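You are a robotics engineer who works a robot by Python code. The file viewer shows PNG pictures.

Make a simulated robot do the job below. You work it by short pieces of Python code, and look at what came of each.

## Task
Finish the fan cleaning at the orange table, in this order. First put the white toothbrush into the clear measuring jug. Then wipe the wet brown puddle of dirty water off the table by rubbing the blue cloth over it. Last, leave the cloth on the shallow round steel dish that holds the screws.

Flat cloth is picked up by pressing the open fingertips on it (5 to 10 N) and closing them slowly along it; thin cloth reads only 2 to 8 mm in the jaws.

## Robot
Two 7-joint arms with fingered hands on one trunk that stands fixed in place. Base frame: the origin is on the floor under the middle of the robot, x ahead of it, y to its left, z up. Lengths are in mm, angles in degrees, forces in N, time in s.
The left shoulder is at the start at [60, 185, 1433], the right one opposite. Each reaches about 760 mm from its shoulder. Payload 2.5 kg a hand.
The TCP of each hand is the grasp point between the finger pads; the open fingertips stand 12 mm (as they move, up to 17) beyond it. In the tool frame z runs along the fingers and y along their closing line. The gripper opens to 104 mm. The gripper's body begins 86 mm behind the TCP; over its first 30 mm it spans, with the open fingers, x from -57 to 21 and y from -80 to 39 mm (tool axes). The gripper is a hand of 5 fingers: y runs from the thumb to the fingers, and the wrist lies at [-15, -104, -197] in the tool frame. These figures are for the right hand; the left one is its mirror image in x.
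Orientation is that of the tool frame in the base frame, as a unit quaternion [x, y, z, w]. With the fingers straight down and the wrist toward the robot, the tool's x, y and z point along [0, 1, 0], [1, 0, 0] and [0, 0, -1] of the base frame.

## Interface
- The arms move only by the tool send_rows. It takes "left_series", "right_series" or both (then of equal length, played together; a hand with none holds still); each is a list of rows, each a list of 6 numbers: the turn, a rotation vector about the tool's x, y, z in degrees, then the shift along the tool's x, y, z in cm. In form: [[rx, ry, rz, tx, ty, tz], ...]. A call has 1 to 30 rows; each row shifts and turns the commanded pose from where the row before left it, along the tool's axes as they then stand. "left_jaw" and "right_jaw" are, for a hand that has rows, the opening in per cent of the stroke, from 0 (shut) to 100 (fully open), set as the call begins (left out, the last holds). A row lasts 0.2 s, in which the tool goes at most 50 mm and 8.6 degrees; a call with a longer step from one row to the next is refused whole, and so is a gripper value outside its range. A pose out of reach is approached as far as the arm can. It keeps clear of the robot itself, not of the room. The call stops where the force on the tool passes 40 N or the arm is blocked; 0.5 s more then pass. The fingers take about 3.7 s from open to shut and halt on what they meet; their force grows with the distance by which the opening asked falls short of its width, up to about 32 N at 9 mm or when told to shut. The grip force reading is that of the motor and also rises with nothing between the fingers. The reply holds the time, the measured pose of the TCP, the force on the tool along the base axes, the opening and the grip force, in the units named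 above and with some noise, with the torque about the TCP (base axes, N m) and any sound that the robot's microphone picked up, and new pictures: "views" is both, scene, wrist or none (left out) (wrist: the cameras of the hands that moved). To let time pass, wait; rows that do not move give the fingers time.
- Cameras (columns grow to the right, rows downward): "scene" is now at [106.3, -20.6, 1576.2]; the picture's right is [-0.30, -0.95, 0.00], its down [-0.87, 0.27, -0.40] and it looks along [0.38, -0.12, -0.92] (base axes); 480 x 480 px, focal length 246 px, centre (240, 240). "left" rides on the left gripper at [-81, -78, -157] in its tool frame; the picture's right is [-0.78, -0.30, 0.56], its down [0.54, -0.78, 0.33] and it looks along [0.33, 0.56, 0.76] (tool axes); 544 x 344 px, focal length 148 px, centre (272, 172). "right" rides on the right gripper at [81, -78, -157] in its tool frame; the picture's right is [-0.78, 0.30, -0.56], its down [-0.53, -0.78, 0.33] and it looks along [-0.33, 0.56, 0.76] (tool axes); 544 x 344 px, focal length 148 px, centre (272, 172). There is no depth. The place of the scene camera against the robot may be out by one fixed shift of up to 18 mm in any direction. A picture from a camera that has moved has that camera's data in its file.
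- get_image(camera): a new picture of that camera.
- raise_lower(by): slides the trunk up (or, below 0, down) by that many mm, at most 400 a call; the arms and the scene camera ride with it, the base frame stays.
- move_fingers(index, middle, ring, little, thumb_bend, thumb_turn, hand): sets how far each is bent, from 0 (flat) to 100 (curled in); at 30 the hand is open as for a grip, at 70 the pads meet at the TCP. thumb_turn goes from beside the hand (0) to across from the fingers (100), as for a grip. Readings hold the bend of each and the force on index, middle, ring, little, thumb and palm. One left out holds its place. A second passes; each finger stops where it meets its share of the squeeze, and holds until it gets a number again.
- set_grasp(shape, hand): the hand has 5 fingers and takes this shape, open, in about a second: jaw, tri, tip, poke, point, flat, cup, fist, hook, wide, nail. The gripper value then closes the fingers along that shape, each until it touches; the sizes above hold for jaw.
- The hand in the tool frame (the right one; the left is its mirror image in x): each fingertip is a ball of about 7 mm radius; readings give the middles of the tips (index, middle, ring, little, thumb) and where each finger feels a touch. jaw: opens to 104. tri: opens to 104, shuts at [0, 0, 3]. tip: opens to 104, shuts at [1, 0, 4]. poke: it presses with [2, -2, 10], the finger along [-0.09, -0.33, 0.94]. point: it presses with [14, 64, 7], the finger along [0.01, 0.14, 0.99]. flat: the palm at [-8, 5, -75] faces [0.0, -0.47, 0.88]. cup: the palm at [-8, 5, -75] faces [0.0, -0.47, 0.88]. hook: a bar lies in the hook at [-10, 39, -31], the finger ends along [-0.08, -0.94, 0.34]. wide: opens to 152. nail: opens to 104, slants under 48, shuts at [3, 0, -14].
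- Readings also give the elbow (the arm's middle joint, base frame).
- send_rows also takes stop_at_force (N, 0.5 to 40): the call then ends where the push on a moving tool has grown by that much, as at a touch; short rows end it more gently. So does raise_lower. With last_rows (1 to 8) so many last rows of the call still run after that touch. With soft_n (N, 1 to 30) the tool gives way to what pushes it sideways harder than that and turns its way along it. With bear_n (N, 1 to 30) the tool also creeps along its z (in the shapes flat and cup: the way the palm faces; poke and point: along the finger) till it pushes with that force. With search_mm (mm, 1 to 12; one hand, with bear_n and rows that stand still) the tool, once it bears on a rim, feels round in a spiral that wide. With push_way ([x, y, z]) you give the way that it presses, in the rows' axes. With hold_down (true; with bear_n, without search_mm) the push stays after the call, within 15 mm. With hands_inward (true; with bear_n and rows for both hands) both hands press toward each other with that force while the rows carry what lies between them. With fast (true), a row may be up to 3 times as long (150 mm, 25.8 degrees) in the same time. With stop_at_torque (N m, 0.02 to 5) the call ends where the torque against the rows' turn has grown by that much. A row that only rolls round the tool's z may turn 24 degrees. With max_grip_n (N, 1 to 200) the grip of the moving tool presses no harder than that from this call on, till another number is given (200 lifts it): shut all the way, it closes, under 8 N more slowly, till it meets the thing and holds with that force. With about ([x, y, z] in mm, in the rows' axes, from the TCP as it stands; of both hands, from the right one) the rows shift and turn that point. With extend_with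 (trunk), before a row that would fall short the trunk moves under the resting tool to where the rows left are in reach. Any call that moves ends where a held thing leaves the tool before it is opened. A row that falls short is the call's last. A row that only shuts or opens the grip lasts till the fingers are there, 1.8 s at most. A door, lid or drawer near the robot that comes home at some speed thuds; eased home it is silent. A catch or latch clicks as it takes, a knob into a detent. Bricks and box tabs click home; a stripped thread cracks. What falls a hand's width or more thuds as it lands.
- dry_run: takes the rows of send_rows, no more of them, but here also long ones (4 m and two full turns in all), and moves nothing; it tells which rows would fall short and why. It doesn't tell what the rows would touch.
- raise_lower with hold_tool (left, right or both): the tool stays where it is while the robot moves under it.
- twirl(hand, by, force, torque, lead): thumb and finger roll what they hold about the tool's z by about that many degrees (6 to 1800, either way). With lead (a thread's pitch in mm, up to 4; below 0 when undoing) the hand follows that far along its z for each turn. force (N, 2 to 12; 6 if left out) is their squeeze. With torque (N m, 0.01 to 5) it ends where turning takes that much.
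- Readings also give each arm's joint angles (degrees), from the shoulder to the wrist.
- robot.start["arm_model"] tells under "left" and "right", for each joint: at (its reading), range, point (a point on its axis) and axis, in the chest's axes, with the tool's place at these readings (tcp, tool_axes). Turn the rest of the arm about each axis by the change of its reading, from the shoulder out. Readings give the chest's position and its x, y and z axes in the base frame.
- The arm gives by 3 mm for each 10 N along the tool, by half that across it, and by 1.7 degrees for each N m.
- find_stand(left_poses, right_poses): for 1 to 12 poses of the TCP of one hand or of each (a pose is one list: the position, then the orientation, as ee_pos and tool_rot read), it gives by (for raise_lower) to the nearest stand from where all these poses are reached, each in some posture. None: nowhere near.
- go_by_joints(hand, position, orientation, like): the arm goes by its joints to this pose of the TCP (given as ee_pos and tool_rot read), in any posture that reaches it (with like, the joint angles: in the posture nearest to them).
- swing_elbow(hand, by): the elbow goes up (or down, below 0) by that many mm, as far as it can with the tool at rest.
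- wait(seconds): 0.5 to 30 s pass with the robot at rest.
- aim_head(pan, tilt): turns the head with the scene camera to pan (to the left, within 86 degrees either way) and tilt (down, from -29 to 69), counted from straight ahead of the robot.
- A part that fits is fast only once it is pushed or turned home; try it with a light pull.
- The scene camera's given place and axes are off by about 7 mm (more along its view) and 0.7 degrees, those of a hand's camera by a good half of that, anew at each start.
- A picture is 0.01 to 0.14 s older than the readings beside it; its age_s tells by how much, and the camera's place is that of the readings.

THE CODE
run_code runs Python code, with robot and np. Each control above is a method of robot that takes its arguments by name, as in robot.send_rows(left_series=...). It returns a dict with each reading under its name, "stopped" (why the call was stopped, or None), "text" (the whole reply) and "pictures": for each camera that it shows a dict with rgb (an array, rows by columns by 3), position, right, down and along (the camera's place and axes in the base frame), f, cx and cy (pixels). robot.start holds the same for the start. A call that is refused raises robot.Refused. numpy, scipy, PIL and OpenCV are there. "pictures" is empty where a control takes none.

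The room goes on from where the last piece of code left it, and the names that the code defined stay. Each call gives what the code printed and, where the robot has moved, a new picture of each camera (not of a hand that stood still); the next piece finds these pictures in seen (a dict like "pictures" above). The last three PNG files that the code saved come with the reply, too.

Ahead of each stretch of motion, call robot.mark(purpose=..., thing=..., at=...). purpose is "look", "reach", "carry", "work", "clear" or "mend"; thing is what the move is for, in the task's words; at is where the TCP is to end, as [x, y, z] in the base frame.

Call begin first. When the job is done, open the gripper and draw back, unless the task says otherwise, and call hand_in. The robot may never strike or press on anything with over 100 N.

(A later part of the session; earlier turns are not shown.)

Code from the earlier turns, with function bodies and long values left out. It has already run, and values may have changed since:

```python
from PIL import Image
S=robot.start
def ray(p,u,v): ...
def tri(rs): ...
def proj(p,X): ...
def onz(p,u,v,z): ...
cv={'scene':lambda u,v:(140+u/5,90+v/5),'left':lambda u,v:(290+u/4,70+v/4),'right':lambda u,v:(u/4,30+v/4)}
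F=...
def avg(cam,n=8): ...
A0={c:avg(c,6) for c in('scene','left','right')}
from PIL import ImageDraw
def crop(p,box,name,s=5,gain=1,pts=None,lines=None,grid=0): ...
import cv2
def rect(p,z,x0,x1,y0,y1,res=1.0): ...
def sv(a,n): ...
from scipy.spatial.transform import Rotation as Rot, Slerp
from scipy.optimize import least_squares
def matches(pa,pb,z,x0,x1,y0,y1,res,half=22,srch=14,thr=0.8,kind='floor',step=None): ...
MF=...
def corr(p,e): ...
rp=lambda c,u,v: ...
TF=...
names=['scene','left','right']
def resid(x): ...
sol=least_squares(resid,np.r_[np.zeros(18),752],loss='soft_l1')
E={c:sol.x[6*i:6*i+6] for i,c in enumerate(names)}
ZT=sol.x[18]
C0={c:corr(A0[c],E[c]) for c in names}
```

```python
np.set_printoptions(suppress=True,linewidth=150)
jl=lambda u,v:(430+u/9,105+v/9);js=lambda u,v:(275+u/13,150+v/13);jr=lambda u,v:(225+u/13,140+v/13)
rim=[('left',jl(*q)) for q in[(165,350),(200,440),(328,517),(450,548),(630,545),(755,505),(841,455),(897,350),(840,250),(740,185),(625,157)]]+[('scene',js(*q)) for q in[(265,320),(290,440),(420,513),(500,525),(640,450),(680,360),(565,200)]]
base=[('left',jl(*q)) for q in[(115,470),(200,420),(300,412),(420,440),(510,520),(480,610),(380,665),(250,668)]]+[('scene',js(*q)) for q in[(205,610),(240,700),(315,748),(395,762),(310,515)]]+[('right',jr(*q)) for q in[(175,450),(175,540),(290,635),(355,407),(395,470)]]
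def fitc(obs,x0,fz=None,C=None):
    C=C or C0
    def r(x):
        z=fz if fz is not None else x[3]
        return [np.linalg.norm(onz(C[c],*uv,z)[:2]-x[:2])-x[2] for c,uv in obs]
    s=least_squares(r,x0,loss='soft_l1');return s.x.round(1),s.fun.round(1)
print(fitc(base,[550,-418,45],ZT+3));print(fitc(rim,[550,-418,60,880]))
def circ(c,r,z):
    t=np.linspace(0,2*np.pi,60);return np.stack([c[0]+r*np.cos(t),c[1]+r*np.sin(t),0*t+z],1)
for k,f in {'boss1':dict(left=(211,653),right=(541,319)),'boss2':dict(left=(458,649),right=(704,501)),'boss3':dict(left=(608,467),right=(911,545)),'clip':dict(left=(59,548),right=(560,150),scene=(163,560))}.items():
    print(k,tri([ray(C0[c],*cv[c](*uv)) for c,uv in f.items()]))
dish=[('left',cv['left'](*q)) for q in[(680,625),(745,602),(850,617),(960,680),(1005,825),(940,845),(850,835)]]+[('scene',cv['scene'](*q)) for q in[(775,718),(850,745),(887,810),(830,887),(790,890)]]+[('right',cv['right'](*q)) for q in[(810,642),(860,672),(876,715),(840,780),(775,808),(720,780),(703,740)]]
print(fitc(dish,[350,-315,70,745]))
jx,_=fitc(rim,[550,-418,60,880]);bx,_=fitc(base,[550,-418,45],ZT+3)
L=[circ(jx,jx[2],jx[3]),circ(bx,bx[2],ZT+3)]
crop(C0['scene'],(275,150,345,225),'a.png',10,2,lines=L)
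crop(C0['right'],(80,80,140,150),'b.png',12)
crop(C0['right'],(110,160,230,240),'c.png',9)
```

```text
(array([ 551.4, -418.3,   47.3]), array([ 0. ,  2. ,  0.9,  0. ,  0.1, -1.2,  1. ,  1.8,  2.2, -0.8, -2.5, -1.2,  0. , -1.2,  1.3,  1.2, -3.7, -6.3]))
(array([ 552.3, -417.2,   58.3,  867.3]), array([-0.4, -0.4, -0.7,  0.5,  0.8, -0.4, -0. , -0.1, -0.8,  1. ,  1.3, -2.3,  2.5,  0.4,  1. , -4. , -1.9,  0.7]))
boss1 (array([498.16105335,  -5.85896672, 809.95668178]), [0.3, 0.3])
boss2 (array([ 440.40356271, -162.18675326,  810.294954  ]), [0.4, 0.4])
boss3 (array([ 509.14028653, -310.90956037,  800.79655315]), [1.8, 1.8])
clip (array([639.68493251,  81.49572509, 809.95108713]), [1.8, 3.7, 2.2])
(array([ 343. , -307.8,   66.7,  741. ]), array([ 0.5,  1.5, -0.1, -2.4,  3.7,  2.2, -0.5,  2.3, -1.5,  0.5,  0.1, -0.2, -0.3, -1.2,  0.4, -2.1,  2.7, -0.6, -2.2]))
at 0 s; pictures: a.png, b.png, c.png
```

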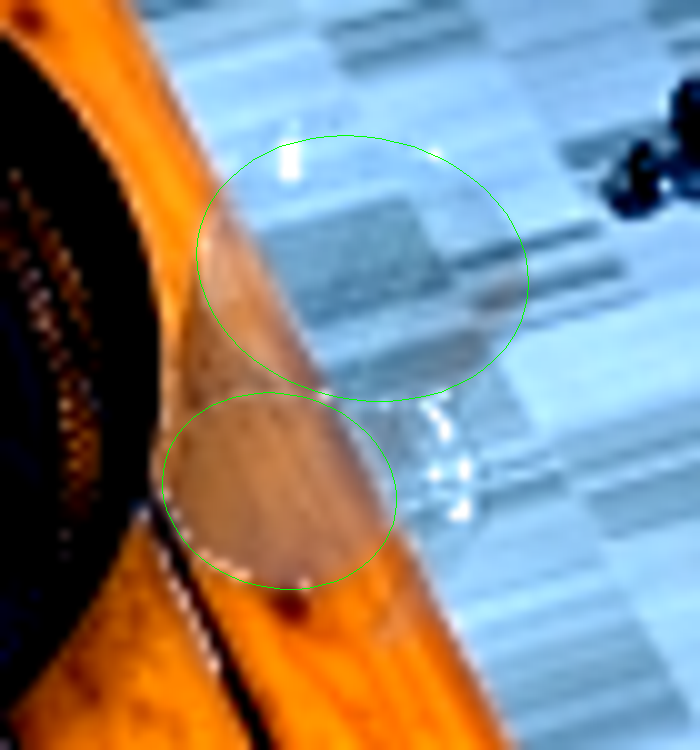

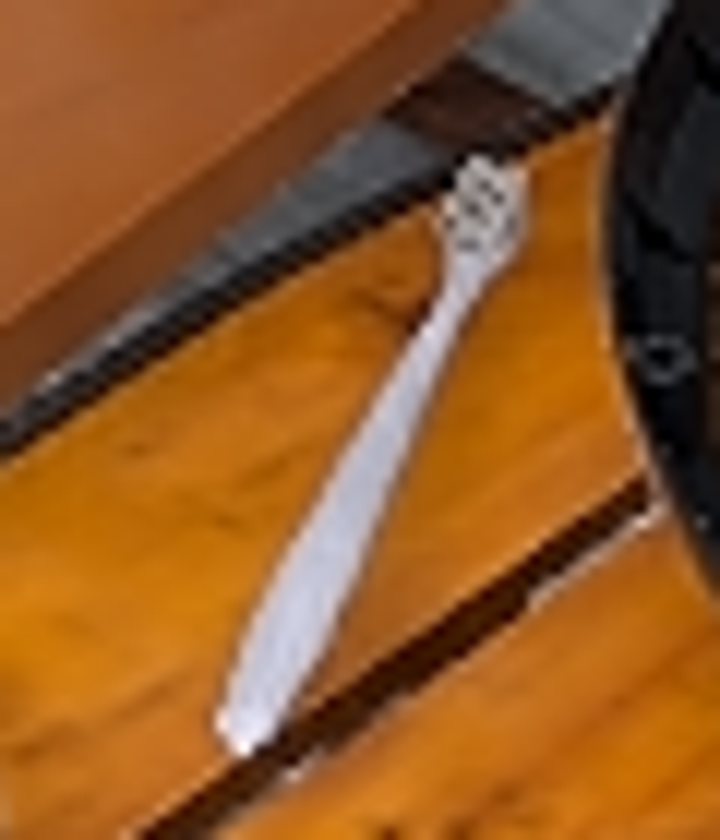

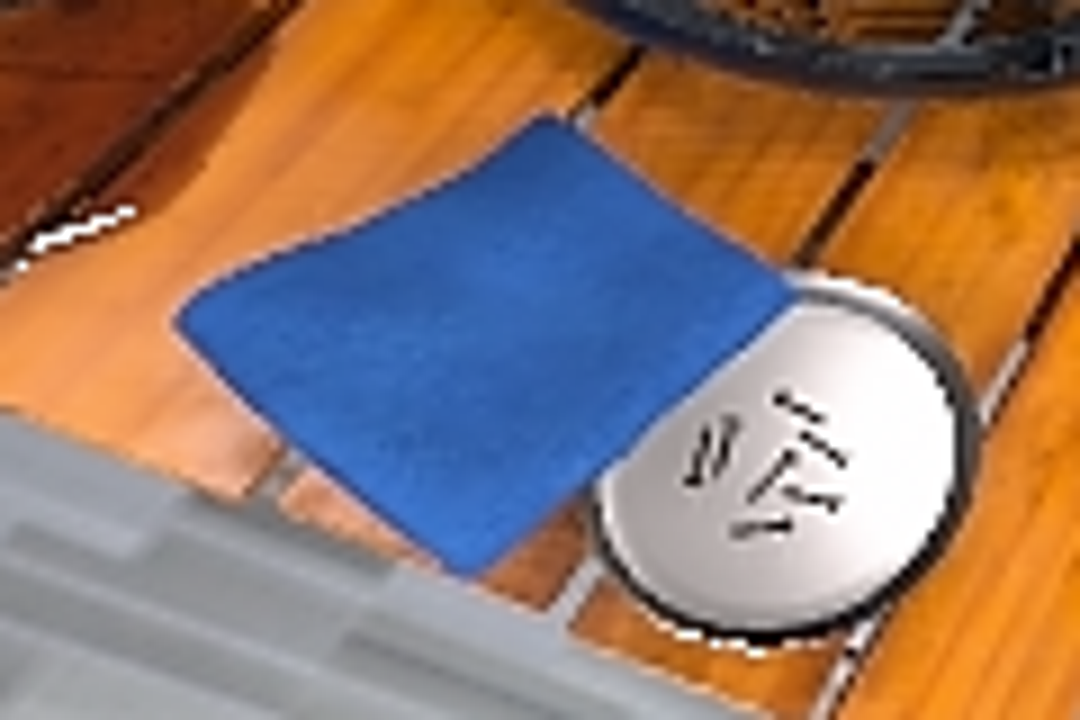

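```python
AM=S['arm_model']
def fk(q,side='right'):
    m=AM[side];R=np.eye(3);t=np.zeros(3);pts=[]
    for i in range(7):
        p=np.array(m['point'][i]);a=np.array(m['axis'][i]);a/=np.linalg.norm(a)
        pts.append(R@p+t)
        Ri=Rot.from_rotvec(a*np.radians(q[i]-m['at'][i])).as_matrix()
        t=R@(p-Ri@p)+t;R=R@Ri
    return R@np.array(m['tcp'])+t,R@np.array(m['tool_axes']).T,np.array(pts)
def ik(p,R,q0,cz,side='right',w=0.02):
    lo,hi=np.array(AM[side]['range']).T
    def r(q):
        a,B,_=fk(q,side);return np.r_[a+[0,0,cz]-p,200*Rot.from_matrix(B@R.T).as_rotvec(),w*(q-q0)]
    s=least_squares(r,np.clip(q0,lo+1,hi-1),bounds=(lo,hi));return s.x,np.linalg.norm(s.fun[:6])
R0=np.array([[0,1,0],[1,0,0],[0,0,-1.]]).T
def ori(head,lean=0,roll=0):
    # head: heading of tool y; lean>0: tool z tips toward tool -x
    return Rot.from_euler('z',head,degrees=True).as_matrix()@R0@Rot.from_euler('y',-lean,degrees=True).as_matrix()@Rot.from_euler('x',roll,degrees=True).as_matrix()
def pose(r,side='right'):
    return np.array(r[side+'_ee_pos'],float),Rot.from_quat(r[side+'_tool_rot']).as_matrix()
def torows(poses):
    rows=[]
    for (p,R),(p2,R2) in zip(poses[:-1],poses[1:]):
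        rows.append([float(v) for v in np.r_[np.degrees(Rot.from_matrix(R.T@R2).as_rotvec()),R.T@(p2-p)/10]])
    return rows
from scipy.interpolate import PchipInterpolator
def hlr(R):
    M=R0.T@R
    a=Rot.from_matrix(M).as_euler('ZYX',degrees=True);return np.array([-a[0],-a[1],a[2]])
def path(start,wps,vmax=35,wmax=7,ease=True):
    W=np.array([np.r_[start[0],hlr(start[1])]]+[np.r_[w,[0]*(6-len(w))] for w in wps],float)
    def dist(a,b):return max(np.linalg.norm(a[:3]-b[:3])/vmax,np.degrees(Rot.from_matrix(ori(*a[3:]).T@ori(*b[3:])).magnitude())/wmax,1e-6)
    s=np.r_[0,np.cumsum([dist(a,b) for a,b in zip(W[:-1],W[1:])])]
    f=PchipInterpolator(s,W);u=np.linspace(0,s[-1],300);D=f(u)
    c=np.r_[0,np.cumsum([dist(a,b) for a,b in zip(D[:-1],D[1:])])]
    n=int(np.ceil(c[-1]+(1 if ease else 0)));w=np.ones(n)
    if ease and n>2:w[0]=w[-1]=0.5
    t=np.r_[0,np.cumsum(w)]/w.sum()*c[-1]
    return [(d[:3],ori(*d[3:])) for d in f(np.interp(t,c,u))]
print(ori(113,35).round(2),hlr(ori(113,35,5)))
for cz in(1273,1213,1173):
  print('cz',cz)
  for nm,p,o in[('pick',(428,37,730),(113,35)),('jug',(560,-410,880),(-50,-35)),('jugup',(560,-410,1040),(-50,-45)),('jug2',(560,-410,880),(-30,-35)),('cloth',(340,-195,735),(0,0)),('cloth90',(340,-195,735),(75,0)),('wipe',(300,-50,735),(0,0)),('wipe75',(400,-50,735),(75,0)),('dish',(343,-308,760),(0,0)),('dish75',(343,-308,760),(75,0))]:
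    q,e=ik(np.array(p),ori(*o),np.array([20,50,-30,80,0,0,50.]),cz)
    print(nm,q.round(0),round(e,1),(fk(q)[2][3]+[0,0,cz]).round(0),(fk(q)[2][5]+[0,0,cz]).round(0))
st=pose(S);dz=220
pp=path(st,[(380,-130,860+dz,60,15),(425,37,800+dz,113,35),(428,37,730+dz,113,35)])
print(len(pp));print(robot.dry_run(right_series=torows(pp)))
```

```text
[[-0.75 -0.39  0.53]
 [-0.32  0.92  0.22]
 [-0.57  0.   -0.82]] [113.  35.   5.]
cz 1273
pick [ 41.  15. -93.  51. -46.  20.  37.] 0.0 [ 235. -235. 1073.] [376. -99. 900.]
jug [ 22.  47. -24.  64.  39. -29.  66.] 0.0 [ 148. -376. 1102.] [ 397. -411. 1033.]
jugup [ 19.  65. -17.  87.  51. -38.  77.] 0.0 [ 117. -427. 1166.] [ 378. -426. 1169.]
jug2 [ 29.  37.  -2.  44.  71. -42.  -3.] 0.1 [ 183. -348. 1095.] [ 407. -466. 1033.]
cloth [ -8.  38. -38.  96.  -8. -40.  57.] 0.0 [  45. -341. 1052.] [ 236. -210.  932.]
cloth90 [ 43.  51. -98.  74. -47.  24.  83.] 0.0 [ 185. -382. 1135.] [ 327. -300.  932.]
wipe [-11.  15. -44.  96. -30. -54.  60.] 0.0 [  21. -242. 1011.] [196. -65. 932.]
wipe75 [  62.   21. -128.   63.  -16.   12.   81.] 0.0 [ 281. -269. 1142.] [ 387. -155.  932.]
dish [ -9.  58. -37.  95.   6. -27.  60.] 0.0 [  52. -408. 1119.] [ 239. -323.  957.]
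dish75 [ 31.  59. -74.  62. -48.  46.  71.] 0.0 [ 146. -406. 1142.] [ 330. -413.  957.]
cz 1213
pick [  59.   21. -114.   72.  -32.    8.   43.] 0.0 [ 277. -267. 1073.] [376. -99. 900.]
jug [ 21.  53. -21.  76.  40. -39.  71.] 0.0 [ 138. -396. 1063.] [ 397. -411. 1033.]
jugup [ 24.  68. -14.  91.  56. -47.  76.] 0.0 [ 121. -434. 1125.] [ 378. -426. 1169.]
jug2 [ 27.  47.  -9.  59.  71. -45.  15.] 0.0 [ 162. -379. 1054.] [ 407. -466. 1033.]
cloth [ -7.  47. -39. 111.  -2. -51.  59.] 0.0 [  51. -373. 1018.] [ 236. -210.  932.]
cloth90 [ 36.  60. -80.  90. -74.  32. 107.] 0.1 [ 153. -409. 1092.] [ 327. -300.  932.]
wipe [-11.  19. -47. 111. -25. -66.  56.] 0.0 [  25. -261.  955.] [196. -65. 932.]
wipe75 [  40.   34.  -75.   80. -102.   38.  136.] 0.1 [ 215. -320. 1037.] [ 387. -155.  932.]
dish [ -9.  70. -37. 109.   9. -33.  67.] 0.0 [  59. -435. 1110.] [ 239. -323.  957.]
dish75 [ 30.  69. -67.  78. -56.  47.  83.] 0.0 [ 125. -430. 1117.] [ 330. -413.  957.]
cz 1173
pick [  41.   28.  -78.   82. -100.   29.   89.] 0.1 [ 226. -293.  989.] [376. -99. 900.]
jug [ 22.  57. -20.  81.  42. -44.  72.] 0.0 [ 136. -407. 1038.] [ 397. -411. 1033.]
jugup [ 30.  69. -13.  91.  58. -54.  74.] 0.0 [ 128. -435. 1094.] [ 378. -426. 1169.]
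jug2 [ 27.  52. -11.  65.  71. -48.  22.] 0.0 [ 156. -394. 1031.] [ 407. -466. 1033.]
cloth [ -5.  52. -39. 120.   2. -57.  61.] 0.0 [  59. -391.  997.] [ 236. -210.  932.]
cloth90 [ 32.  64. -69.  98. -82.  38. 116.] 0.1 [ 136. -420. 1063.] [ 327. -300.  932.]
wipe [ -9.  21. -48. 120. -22. -75.  54.] 0.0 [  33. -268.  917.] [196. -65. 932.]
wipe75 [ 31.  34. -57.  89.  68. -52. -41.] 0.0 [ 192. -321.  979.] [ 387. -155.  932.]
dish [ -5.  80. -41. 117.  11. -35.  73.] 0.0 [  69. -448. 1111.] [ 239. -323.  957.]
dish75 [ 28.  74. -60.  86. -59.  50.  90.] 0.0 [ 112. -440. 1097.] [ 330. -413.  957.]
22
{'stopped': None, 'text': 'right hand would fall short: row 10, 11, 12, 13, 14, 15, 16, 17, 18, 19, 20, 21 (row 10: joint 1, 2 at its end (1 is at the shoulder); short by 11.0 mm and 3.0 degrees; another posture of the arm reaches the last pose; with extend_with the robot looks for a place from which the rows are in reach)\nright fingertips at the last pose, as now bent (base frame): [[401.0, 89.0, 943.0], [414.0, 95.0, 952.0], [424.0, 100.0, 965.0], [426.0, 99.0, 990.0], [451.0, -17.0, 948.0]]', 'right hand would fall short': 'row 10, 11, 12, 13, 14, 15, 16, 17, 18, 19, 20, 21 (row 10: joint 1, 2 at its end (1 is at the shoulder); short by 11.0 mm and 3.0 degrees; another posture of the arm reaches the last pose; with extend_with the robot looks for a place from which the rows are in reach)', 'right fingertips at the last pose, as now bent (base frame)': [[401.0, 89.0, 943.0], [414.0, 95.0, 952.0], [424.0, 100.0, 965.0], [426.0, 99.0, 990.0], [451.0, -17.0, 948.0]], 'pictures': {}}
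at 0 s; pictures: scene
```

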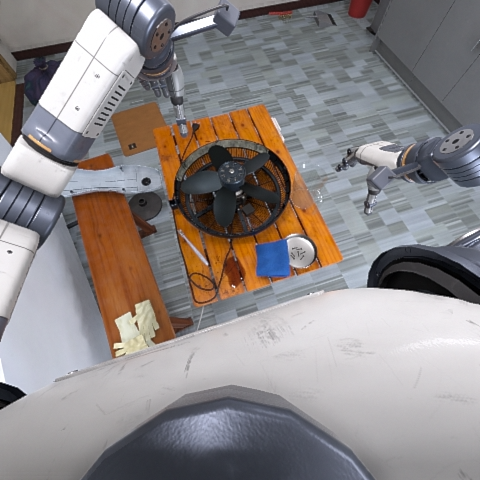

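```python
dz=175
for wps in ([(380,-130,860,60,15),(425,37,800,113,35),(428,37,730,113,35)],
            [(340,-260,840,25,5),(375,-110,815,75,20),(420,33,790,113,35),(428,37,730,113,35)],
            [(390,-280,880,45,10),(400,-110,850,90,25),(420,33,790,113,35),(428,37,730,113,35)]):
    pp=path(st,[np.array(w)+[0,0,dz,0,0] for w in wps])
    print(len(pp),robot.dry_run(right_series=torows(pp))['text'])
cz=1433-dz
q0=np.array(S['right_joint angles'])
q1,e=ik(np.array([420,33,790]),ori(113,35),np.array([40,35,-85,70,-50,20,50.]),cz);print(q1.round(0),e)
for t in np.linspace(0,1,11):
    a,B,J=fk(q0+(q1-q0)*t);print((a+[0,0,cz]).round(0),hlr(B).round(0),(J[3]+[0,0,cz]).round(0),(J[5]+[0,0,cz]).round(0),(a+[0,0,cz]+B@[81,-78,-157]).round(0))
```

```text
22 right hand would fall short: row 8, 9, 10, 11, 12, 13, 14, 15, 16, 17, 18, 19, 20, 21 (row 8: joint 1, 2 at its end (1 is at the shoulder); short by 24.0 mm and 6.0 degrees; another posture of the arm reaches the last pose; with extend_with the robot looks for a place from which the rows are in reach)
right fingertips at the last pose, as now bent (base frame): [[401.0, 89.0, 899.0], [414.0, 95.0, 908.0], [424.0, 100.0, 921.0], [426.0, 99.0, 945.0], [451.0, -17.0, 903.0]]
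22 right hand would fall short: row 5, 6, 7, 8, 9, 10, 11, 12, 13, 14, 15, 16, 17, 18, 19, 20, 21 (row 5: joint 1 at its end (1 is at the shoulder); short by 27.0 mm and 6.0 degrees; another posture of the arm reaches the last pose; with extend_with the robot looks for a place from which the rows are in reach)
right fingertips at the last pose, as now bent (base frame): [[400.0, 89.0, 898.0], [413.0, 95.0, 907.0], [424.0, 100.0, 920.0], [426.0, 99.0, 944.0], [450.0, -17.0, 903.0]]
22 right hand would fall short: row 9, 10, 11, 12, 13, 14, 15, 16, 17, 18, 19, 20, 21 (row 9: joint 1 at its end (1 is at the shoulder); short by 7.0 mm and 2.0 degrees; another posture of the arm reaches the last pose; with extend_with the robot looks for a place from which the rows are in reach)
right fingertips at the last pose, as now bent (base frame): [[401.0, 89.0, 898.0], [413.0, 96.0, 907.0], [424.0, 100.0, 920.0], [426.0, 99.0, 945.0], [450.0, -17.0, 903.0]]
[  61.   25. -114.   78.  -51.    6.   63.] 0.028814142384238968
[ 317. -344.  966.] [ 0.  0. -0.] [ 105. -414. 1395.] [ 213. -359. 1164.] [ 239. -263. 1123.]
[ 321. -355.  944.] [ 2. -1. -2.] [  82. -436. 1356.] [ 208. -377. 1136.] [ 233. -280. 1098.]
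[ 324. -349.  912.] [ 6. -2. -4.] [  69. -450. 1311.] [ 208. -384. 1101.] [ 227. -284. 1066.]
[ 330. -326.  878.] [12. -3. -6.] [  68. -456. 1264.] [ 213. -377. 1062.] [ 223. -275. 1030.]
[ 339. -287.  845.] [21. -3. -8.] [  79. -452. 1218.] [ 226. -357. 1025.] [ 221. -254.  994.]
[ 351. -236.  817.] [ 32.  -2. -10.] [ 101. -440. 1178.] [ 245. -326.  992.] [ 222. -226.  961.]
[ 365. -178.  798.] [ 44.   2. -13.] [ 131. -421. 1145.] [ 268. -287.  968.] [ 226. -195.  932.]
[ 378. -118.  786.] [ 58.   7. -14.] [ 168. -394. 1123.] [ 293. -242.  952.] [ 235. -164.  907.]
[390. -61. 782.] [ 74.  16. -14.] [ 206. -361. 1113.] [ 319. -195.  946.] [ 249. -138.  889.]
[404. -10. 783.] [ 91.  26. -10.] [ 244. -323. 1115.] [ 344. -148.  949.] [ 272. -117.  876.]
[420.  33. 790.] [113.  35.  -0.] [ 277. -281. 1127.] [ 368. -103.  960.] [ 307. -100.  872.]
at 0 s; pictures: scene
```

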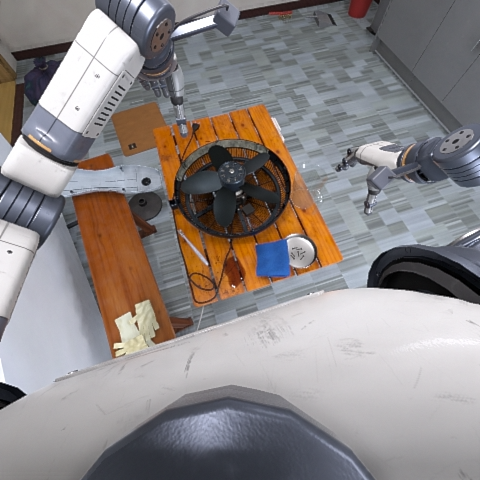

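```python
print('blade',tri([ray(C0[c],*cv[c](*uv)) for c,uv in dict(scene=(425,682),left=(290,640),right=(610,360)).items()]))
HP=np.array([[x,y,z] for x in(-58,-20,24) for y,z in((74,11),(74,-40),(55,-86),(39,-116),(0,-86),(-50,-110),(-80,-116))]+[[x,y,z] for x in(-12,12) for y,z in((-68,11),(-68,-40),(-75,-86))]+[[81+a,-78+b,-157+c] for a in(-30,30) for b in(-30,30) for c in(-30,30)],float)
def fanclear(p,R,H=HP):
    W=p+H@R.T;r=np.hypot(W[:,0]-657,W[:,1]+155)
    d1=np.hypot(np.maximum(r-230,0),np.maximum(W[:,2]-812,0));d2=np.hypot(np.maximum(r-190,0),np.maximum(W[:,2]-875,0))
    return round(float(min(d1.min(),d2.min()))),round(float(W[:,2].min()))
cz=1433-170
q1,e=ik(np.array([400,25,820]),ori(113,35),np.array([40,35,-85,70,-50,20,50.]),cz);print(q1.round(0),e)
for t in np.linspace(0,1,11):
    a,B,J=fk(q0+(q1-q0)*t);print((a+[0,0,cz]).round(0),fanclear(a+[0,0,cz],B))
def show(r,side='right'):
    print('stopped',r['stopped'],'t',r.get('time_s'),'chest',r.get('chest position'))
    p,R=pose(r,side);print(p,hlr(R).round(1))
    for k,v in r.items():
        if k.startswith(side) and k not in(side+'_ee_pos',side+'_tool_rot'):print(' ',k,v)
        elif not k.startswith(('left','right','chest','head','trunk')) and k not in('text','pictures','stopped','time_s'):print(' ',k,v)
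robot.mark(purpose='reach',thing='white toothbrush',at=[428,37,730])
r=robot.raise_lower(by=-170)
r=robot.set_grasp(shape='tip',hand='right');show(r)
```

```text
blade (array([479.48942102, -69.33236506, 838.69079992]), [8.5, 3.7, 5.5])
[  42.   33.  -83.   90. -105.   25.   97.] 0.05491307147545674
[ 317. -344.  971.] (150, 960)
[ 325. -335.  955.] (132, 940)
[ 332. -318.  935.] (112, 916)
[ 339. -293.  913.] (91, 890)
[ 346. -259.  890.] (57, 864)
[ 354. -219.  868.] (27, 840)
[ 362. -172.  849.] (17, 818)
[ 370. -123.  834.] (33, 803)
[379. -72. 824.] (39, 794)
[388. -22. 819.] (22, 794)
[400.  25. 820.] (19, 797)
stopped None t 3.6 chest [0.4, -0.4, 1261.5]
[ 316.2 -344.9  970.5] [-0.1 -0.1 -0.1]
  right_contact_force [-0.8, 1.1, 0.7]
  right_moment [0.01, -0.01, 0.01]
  right_gripper_width 98.3
  right_gripper_force 0.0
  right_shape tip
  right_bend [31.0, 90.0, 92.0, 92.0, 30.0, 97.0]
  right_finger forces [0.0, 0.0, 0.1, 0.1, 0.0, 0.0]
  right_fingertips [[0.1, 57.7, 1.7], [-8.7, -3.9, -43.8], [-24.9, -7.5, -50.0], [-36.5, -9.3, -56.3], [-0.1, -59.0, 1.9]]
  right_joint angles [-12.3, 125.1, -41.4, 132.6, -16.1, -21.2, 130.8]
  right_elbow [102.6, -413.2, 1398.8]
at 4 s; pictures: scene, right, left
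```

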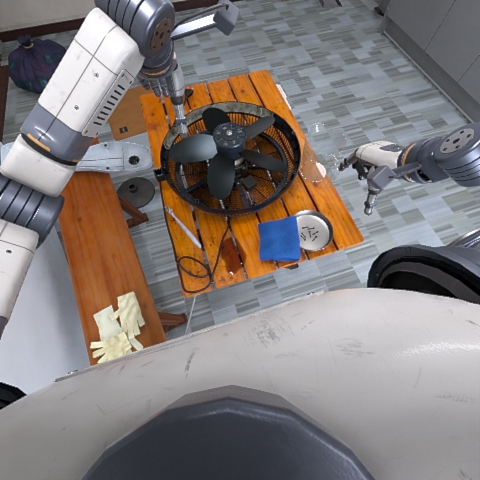

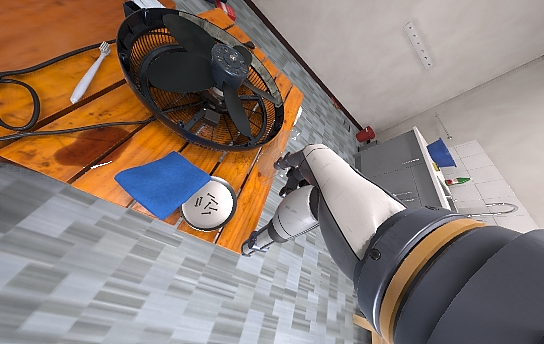

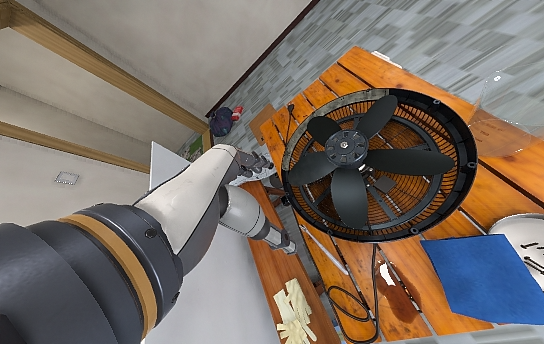

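```python
A1={c:avg(c,6) for c in names}
C1={c:corr(A1[c],E[c]) for c in names}
V={(c,0):A0[c] for c in names};V.update({(c,1):A1[c] for c in names})
import itertools
def collect(pairs):
    out=[]
    for a,b in pairs:
        pa,pb=corr(V[a],E[a[0]]),corr(V[b],E[b[0]])
        m=matches(pa,pb,0,0,3000,-2400,900,5,step=30)
        m=[q for q in m if np.linalg.norm(q[3]-q[2])<35]
        if m:out.append((a,b,0,np.array([q[0] for q in m]),np.array([q[1] for q in m])))
        n=len(m)
        m=matches(pa,pb,ZT,220,1160,-500,140,1.3,half=20,srch=10,thr=0.75,kind='table',step=16)
        m=[q for q in m if np.hypot(q[2][0]-657,q[2][1]+155)>260 and np.linalg.norm(q[3]-q[2])<10]
        if m:out.append((a,b,1,np.array([q[0] for q in m]),np.array([q[1] for q in m])))
        print(a,b,n,len(m),np.mean([q[3]-q[2] for q in m],0).round(1) if m else '')
    return out
MM=collect(itertools.combinations(V,2))
def onzv(p,uv,z):
    d=p['along']+np.outer((uv[:,0]-p['cx'])/p['f'],p['right'])+np.outer((uv[:,1]-p['cy'])/p['f'],p['down'])
    return p['position']+d*((z-p['position'][2])/d[:,2])[:,None]
def resid2(x):
    C={k:corr(V[k],x[6*names.index(k[0]):][:6]) for k in V};r=[]
    for a,b,t,ua,ub in MM:
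        r.append(((proj(C[b],onzv(C[a],ua,x[18]*t))-ub)/0.6).ravel())
    r.append(x[:18]/np.array([9]*3+[.5]*3+([2.7]*3+[.3]*3)*2))
    return np.concatenate(r)
sol2=least_squares(resid2,sol.x,loss='soft_l1');print(sol2.x.round(2),np.sqrt(np.mean(sol2.fun**2)),np.sqrt(np.diag(np.linalg.inv(sol2.jac.T@sol2.jac))).round(2))
E={c:sol2.x[6*i:6*i+6] for i,c in enumerate(names)};ZT=sol2.x[18]
C0={c:corr(A0[c],E[c]) for c in names};C1={c:corr(A1[c],E[c]) for c in names}
sv(np.vstack([rect(C1[c],ZT,240,620,-460,120,0.7) for c in A0]),'a.png')
crop(C1['scene'],(155,190,365,305),'b.png',6)
crop(C1['right'],(40,30,290,260),'c.png',5)
```

```text
('scene', 0) ('left', 0) 53 58 [-0.9  0.3  0. ]
('scene', 0) ('right', 0) 36 63 [-2.2 -1.   0. ]
('scene', 0) ('scene', 1) 87 67 [-0.6 -0.9  0. ]
('scene', 0) ('left', 1) 39 75 [-1.9 -1.2  0. ]
('scene', 0) ('right', 1) 31 39 [-2.9 -3.3  0. ]
('left', 0) ('right', 0) 37 52 [-1.1 -1.5  0. ]
('left', 0) ('scene', 1) 46 49 [ 0.7 -1.3  0. ]
('left', 0) ('left', 1) 55 75 [-1.4 -1.2  0. ]
('left', 0) ('right', 1) 13 26 [-0.7 -4.9  0. ]
('right', 0) ('scene', 1) 34 66 [ 2.2 -0.   0. ]
('right', 0) ('left', 1) 34 52 [ 0.4 -0.   0. ]
('right', 0) ('right', 1) 35 56 [-0.8 -2.2  0. ]
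('scene', 1) ('left', 1) 31 47 [-1.7  0.1  0. ]
('scene', 1) ('right', 1) 30 42 [-2.2 -2.9  0. ]
('left', 1) ('right', 1) 8 30 [-1.3 -3.8  0. ]
[  0.09  17.26 -13.6    0.43  -0.13   0.51  -0.17  -0.74  -3.55  -0.28  -0.1    0.07   1.34  -0.62  -0.8   -0.55   0.71  -0.47 718.95] 0.9400625656805132 [2.55 2.07 1.99 0.03 0.12 0.25 1.87 2.11 2.13 0.16 0.1  0.21 2.1  2.02 1.99 0.16 0.09 0.21 1.83]
at 4 s; pictures: a.png, b.png, c.png
```

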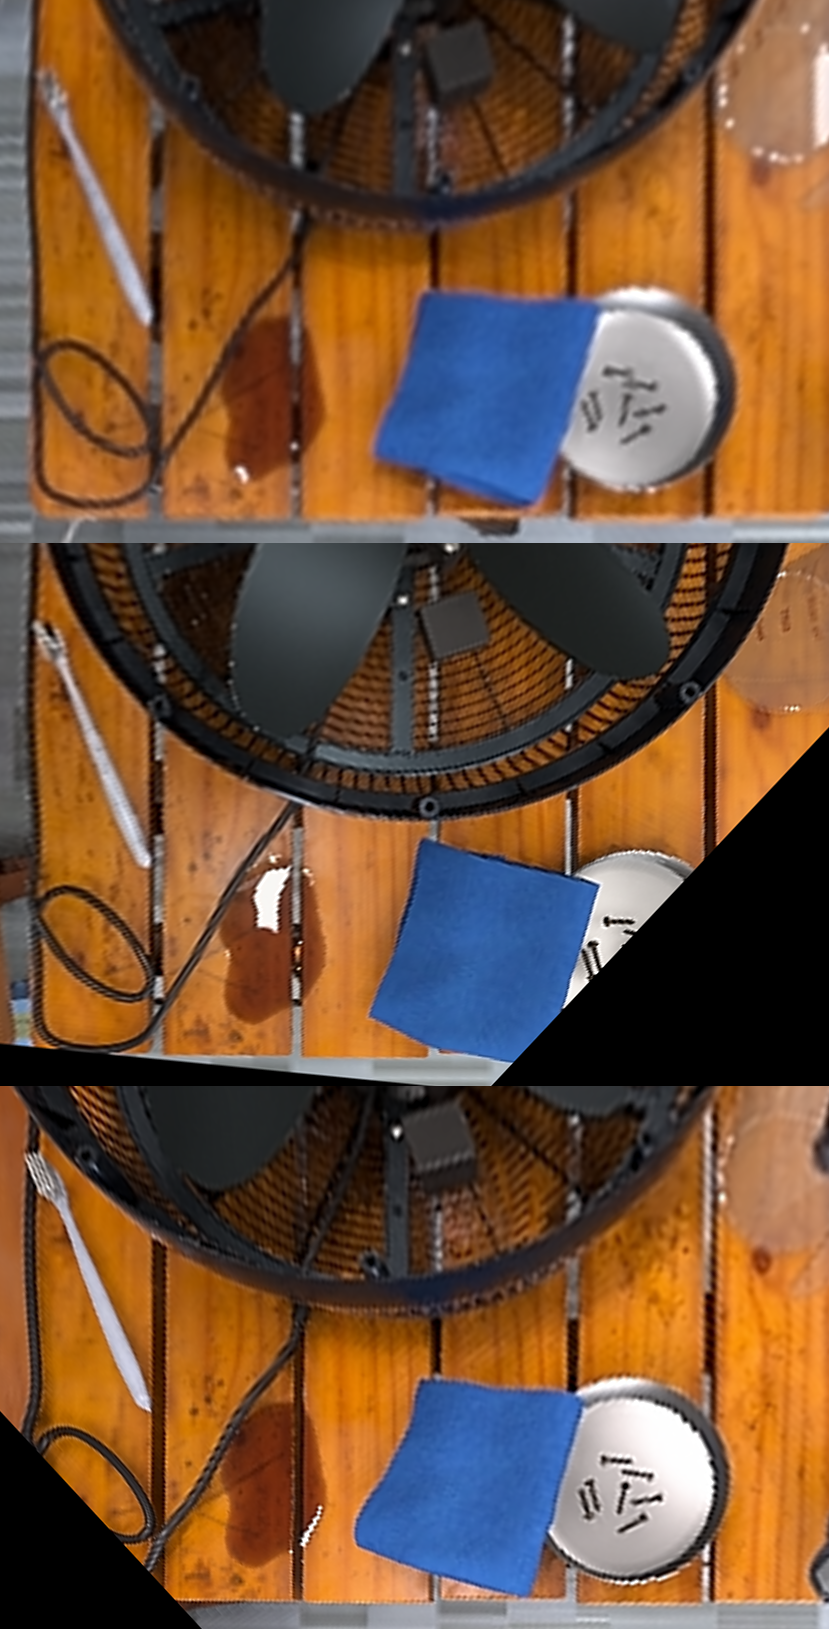

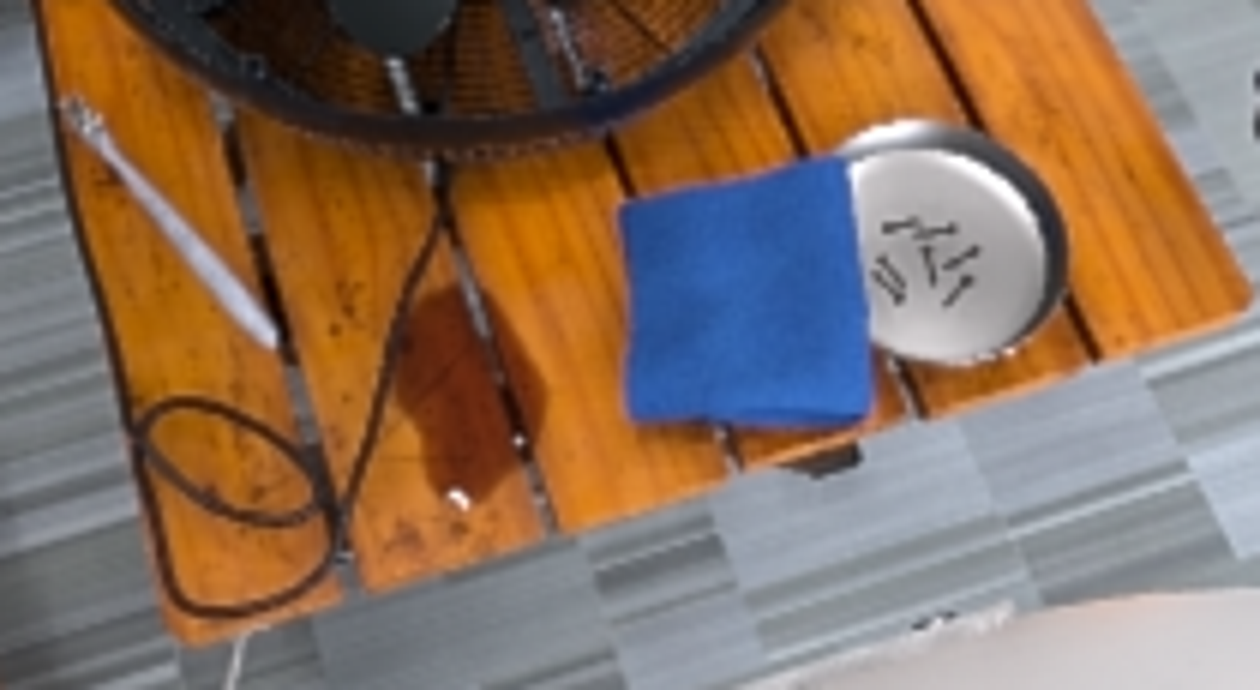

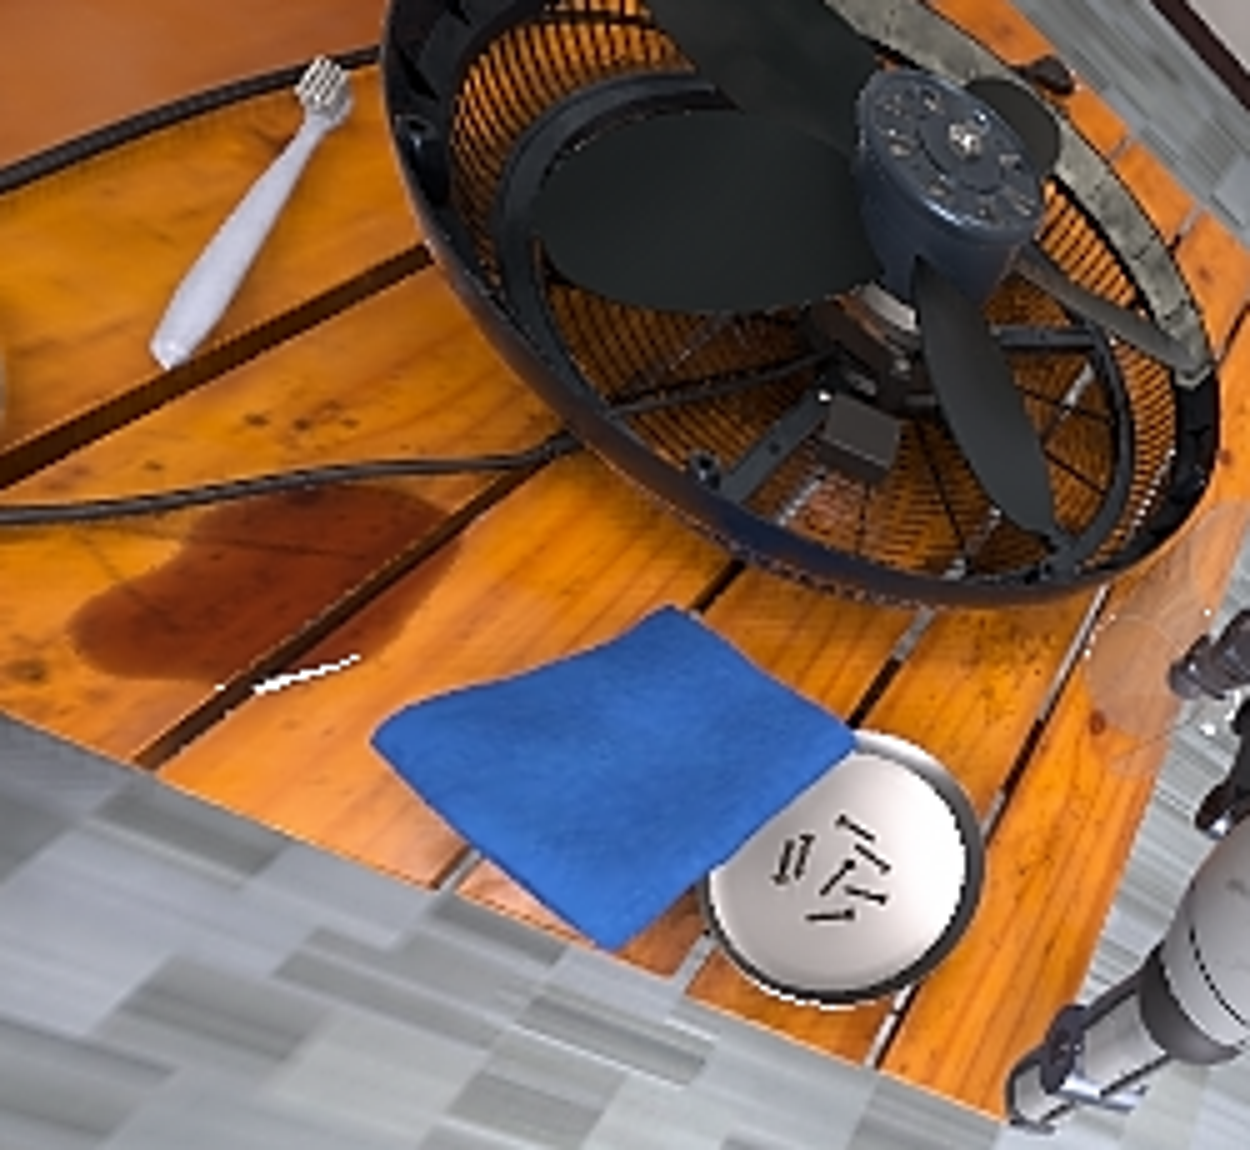

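```python
HT=np.array([[x,y,z] for x in(-10,20) for y,z in((66,10),(66,-40),(55,-86))]+[[x,y,z] for x in(-58,-20,24) for y,z in((41,-15),(55,-70),(39,-116),(0,-86),(-50,-110),(-80,-116))]+[[x,y,z] for x in(-12,12) for y,z in((-68,11),(-68,-40),(-75,-86))]+[[81+a,-78+b,-157+c] for a in(-30,30) for b in(-30,30) for c in(-30,30)],float)
cz=1262;q0=np.array(r['right_joint angles'])
for g in([55,25,-108,80,-60,10,70.],[42,33,-83,90,75,-25,-83.],[30,30,-65,90,55,-40,-50.]):
    q1,e=ik(np.array([380,10,830]),ori(113,35),np.array(g),cz);print(q1.round(0),e)
    for t in np.linspace(0.2,1,9):
        a,B,J=fk(q0+(q1-q0)*t);print('  ',(a+[0,0,cz]).round(0),hlr(B).round(0),fanclear(a+[0,0,cz],B,HT),(J[3]+[0,0,cz]).round(0))
    q=q1
    for i,(p,R) in enumerate(path((np.array([380,10,830.]),ori(113,35)),[(426,30,728,113,35),(400,10,850,108,25),(450,-200,1000,40,-15),(552,-418,1040,-50,-45),(560,-410,880,-50,-35)])):
        q,e=ik(p,R,q,cz)
        if i%4==0:print('     ',p.round(0),q.round(0),round(e,1))
st=pose(r)
for wps in([(400,-300,930,55,10),(400,-130,900,95,25),(380,10,830,113,35)],[(370,-280,930,70,10),(380,-130,880,105,25),(380,10,830,113,35)]):
    print(robot.dry_run(right_series=torows(path(st,wps)))['text'])
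```

```text
[  75.   29. -131.   98.  -49.   -7.   69.] 0.023710943274248813
   [ 315. -336.  923.] [ 4. -4. -4.] (135, 906) [  65. -449. 1320.]
   [ 320. -304.  894.] [10. -6. -6.] (106, 874) [  64. -455. 1275.]
   [ 328. -257.  868.] [19. -6. -9.] (73, 845) [  77. -454. 1232.]
   [ 338. -202.  850.] [ 30.  -5. -12.] (49, 824) [ 102. -444. 1195.]
   [ 347. -143.  839.] [ 43.  -1. -15.] (45, 810) [ 136. -427. 1168.]
   [353. -88. 833.] [ 57.   5. -17.] (56, 802) [ 176. -404. 1154.]
   [359. -42. 831.] [ 73.  15. -17.] (72, 799) [ 218. -375. 1152.]
   [366.  -9. 830.] [ 91.  25. -12.] (51, 803) [ 258. -342. 1163.]
   [380.  10. 830.] [113.  35.  -0.] (33, 810) [ 291. -304. 1186.]
      [380.  10. 830.] [  75.   29. -131.   98.  -49.   -7.   69.] 0.0
      [424.  29. 735.] [ 44.  19. -96.  59. -50.  18.  45.] 0.0
      [400.   2. 866.] [  90.   24. -138.   98.  -32.    1.   78.] 0.0
      [415. -71. 940.] [ 110.   31. -147.  104.  -21.   11.   98.] 0.0
      [ 434. -145.  980.] [ 116.   46. -147.  101.  -31.   23.  126.] 0.0
      [ 455. -216. 1004.] [ 119.   59. -147.   95.  -33.   29.  144.] 0.0
      [ 481. -281. 1018.] [ 121.   69. -147.   91.  -37.   27.  163.] 0.0
      [ 509. -344. 1029.] [ 119.   75. -147.   85.  -30.   19.  172.] 12.5
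      [ 541. -406. 1038.] [ 121.   77. -147.   89.   58.  -12.  102.] 0.1
      [ 559. -414.  931.] [  79.   67. -117.   75.   19.  -14.  140.] 0.0
[ 40.  38. -82.  98.  69. -26. -77.] 0.006629746693811636
   [ 315. -363.  923.] [9. 7. 1.] (141, 910) [  75. -447. 1329.]
   [ 316. -352.  894.] [16.  9.  2.] (117, 878) [  70. -454. 1289.]
   [ 319. -328.  865.] [26. 10.  4.] (92, 847) [  73. -455. 1249.]
   [ 326. -292.  839.] [37. 10.  5.] (63, 821) [  83. -450. 1210.]
   [ 337. -244.  820.] [50. 11.  4.] (43, 802) [  99. -438. 1174.]
   [ 350. -188.  808.] [64. 14.  2.] (27, 792) [ 121. -420. 1143.]
   [ 363. -126.  806.] [80. 19. -0.] (31, 791) [ 147. -397. 1118.]
   [374. -59. 814.] [96. 26. -1.] (32, 797) [ 176. -369. 1101.]
   [380.  10. 830.] [113.  35.  -0.] (33, 810) [ 205. -337. 1092.]
      [380.  10. 830.] [ 40.  38. -82.  98.  69. -26. -77.] 0.0
      [424.  29. 735.] [  33.   18.  -72.   59.   99.  -28. -123.] 0.0
      [400.   2. 866.] [ 44.  36. -74.  98.  72. -44. -64.] 0.0
      [415. -71. 940.] [ 51.  46. -66. 104.  80. -57. -39.] 0.0
      [ 434. -145.  980.] [ 53.  57. -59. 101.  90. -60. -23.] 0.0
      [ 455. -216. 1004.] [ 51.  66. -55.  95.  99. -57. -11.] 0.0
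      [ 481. -281. 1018.] [ 47.  74. -53.  91. 103. -47.   4.] 0.0
      [ 509. -344. 1029.] [ 45.  80. -54.  90.  99. -33.  29.] 0.0
      [ 541. -406. 1038.] [ 42.  81. -54.  89.  65. -25.  79.] 0.0
      [ 559. -414.  931.] [ 36.  66. -54.  75.  43. -24.  92.] 0.0
[ 31.  37. -71.  98.  68. -32. -83.] 0.017633475196930565
   [ 322. -364.  925.] [10.  9.  0.] (139, 912) [  78. -447. 1328.]
   [ 323. -356.  896.] [17. 11.  2.] (114, 880) [  72. -454. 1287.]
   [ 326. -335.  867.] [27. 13.  4.] (89, 848) [  73. -455. 1246.]
   [ 332. -302.  841.] [38. 14.  6.] (62, 819) [  81. -449. 1206.]
   [ 342. -256.  820.] [51. 14.  6.] (41, 798) [  94. -437. 1168.]
   [ 353. -201.  807.] [65. 16.  5.] (24, 786) [ 112. -418. 1135.]
   [ 365. -136.  804.] [81. 19.  3.] (26, 784) [ 134. -394. 1107.]
   [375. -65. 811.] [96. 26.  1.] (30, 793) [ 159. -365. 1085.]
   [380.  10. 830.] [113.  35.   0.] (33, 810) [ 184. -331. 1071.]
      [380.  10. 830.] [ 31.  37. -71.  98.  68. -32. -83.] 0.0
      [424.  29. 735.] [  29.   17.  -65.   59.   92.  -31. -122.] 0.0
      [400.   2. 866.] [ 37.  33. -64.  98.  69. -49. -67.] 0.0
      [415. -71. 940.] [ 44.  43. -56. 104.  76. -63. -40.] 0.0
      [ 434. -145.  980.] [ 45.  53. -48. 101.  86. -66. -24.] 0.0
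      [ 455. -216. 1004.] [ 42.  62. -41.  95.  94. -62. -10.] 0.0
      [ 481. -281. 1018.] [ 36.  70. -37.  91.  98. -52.   6.] 0.0
      [ 509. -344. 1029.] [ 31.  77. -37.  90.  94. -37.  30.] 0.0
      [ 541. -406. 1038.] [ 28.  78. -36.  89.  64. -29.  76.] 0.0
      [ 559. -414.  931.] [ 27.  62. -38.  75.  44. -28.  82.] 0.0
right hand would fall short: row 15, 16, 17, 18, 19, 20 (row 15: joint 1, 2 at its end (1 is at the shoulder); short by 24.0 mm and 4.0 degrees; another posture of the arm reaches the last pose; with extend_with the robot looks for a place from which the rows are in reach)
right fingertips at the last pose, as now bent (base frame): [[358.0, 64.0, 828.0], [366.0, 0.0, 870.0], [376.0, 0.0, 885.0], [382.0, 2.0, 897.0], [404.0, -43.0, 828.0]]
every row is in reach
right fingertips at the last pose, as now bent (base frame): [[358.0, 65.0, 828.0], [365.0, 0.0, 870.0], [375.0, 0.0, 885.0], [382.0, 2.0, 897.0], [404.0, -43.0, 828.0]]
at 4 s; pictures: scene
```

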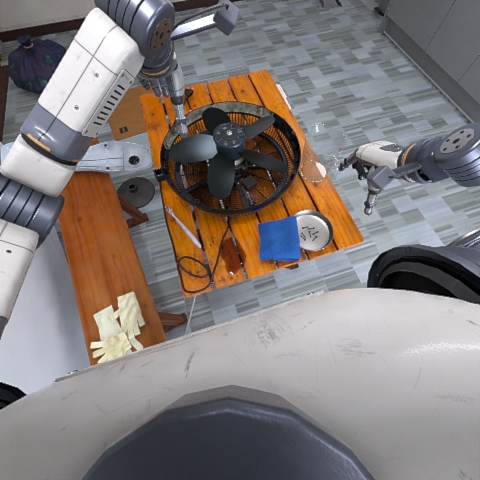

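```python
tp=np.array([378,8,838.]);Rg=ori(113,35)
q1,e=ik(tp,Rg,np.array([38,38,-79,98,69,-28,-77.]),cz)
r=robot.go_by_joints(hand='right',position=tp.tolist(),orientation=Rot.from_matrix(Rg).as_quat().tolist(),like=q1.tolist());show(r)
```

```text
stopped None t 8.1 chest [0.6, -0.1, 1262.0]
[378.3   7.5 838.8] [112.9  35.2  -0. ]
  right_contact_force [0.2, -0.2, 0.1]
  right_moment [0.0, 0.0, -0.02]
  right_gripper_width 98.2
  right_gripper_force 0.2
  right_shape tip
  right_bend [31.0, 93.0, 95.0, 96.0, 30.0, 97.0]
  right_finger forces [0.0, 0.0, 0.1, 0.0, 0.0, 0.0]
  right_fingertips [[0.1, 57.7, 1.7], [-8.7, -4.2, -46.9], [-25.0, -6.7, -54.6], [-35.8, -7.9, -62.2], [-0.5, -60.0, 2.2]]
  right_joint angles [37.7, 39.2, -78.8, 99.8, 67.2, -28.0, -76.8]
  right_elbow [199.6, -339.1, 1086.8]
at 8 s; pictures: scene, right
```

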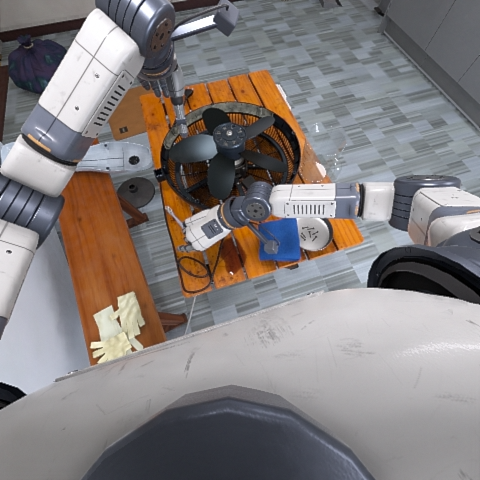

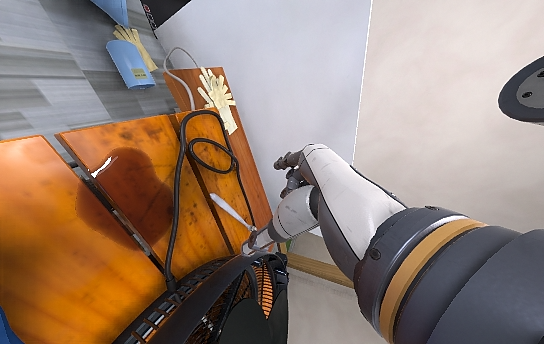

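```python
A2={c:avg(c,5) for c in names}
V[('right',2)]=A2['right']
MM+=collect([(k,('right',2)) for k in V if k[1]<2])
sol2=least_squares(resid2,sol2.x,loss='soft_l1');print(sol2.x.round(2),np.sqrt(np.mean(sol2.fun**2)),np.sqrt(np.diag(np.linalg.inv(sol2.jac.T@sol2.jac))).round(2))
E={c:sol2.x[6*i:6*i+6] for i,c in enumerate(names)};ZT=sol2.x[18]
C0={c:corr(A0[c],E[c]) for c in names};C1={c:corr(A1[c],E[c]) for c in names};C2={c:corr(A2[c],E[c]) for c in names}
def tips(r,side='right'):
    p,R=pose(r,side);return p+np.array(r[side+'_fingertips'])@R.T
r2=r
sv(np.hstack([rect(p,ZT,250,600,-130,120,0.5) for p in(C1['left'],C1['right'],C2['right'])]),'a.png')
crop(C2['right'],(170,120,320,280),'b.png',7,pts=tips(r))
crop(C2['left'],(270,190,420,344),'c.png',7,pts=tips(r))
```

```text
('scene', 0) ('right', 2) 0 32 [2.5 1.2 0. ]
('left', 0) ('right', 2) 0 28 [2.4 1.2 0. ]
('right', 0) ('right', 2) 0 38 [3.4 1.  0. ]
('scene', 1) ('right', 2) 0 32 [2.6 0.6 0. ]
('left', 1) ('right', 2) 0 30 [3.3 0.6 0. ]
('right', 1) ('right', 2) 0 28 [2.8 1.2 0. ]
[  0.01  16.34 -13.31   0.42  -0.22   0.29  -1.61  -0.67  -3.05  -0.42  -0.17  -0.11   1.05  -2.63  -0.44  -0.44   0.65  -0.66 720.3 ] 1.0150086052811433 [0.97 0.68 1.7  0.03 0.09 0.18 0.81 0.76 1.68 0.11 0.07 0.15 1.3  0.43 1.33 0.12 0.07 0.15 1.73]
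at 8 s; pictures: a.png, b.png, c.png
```

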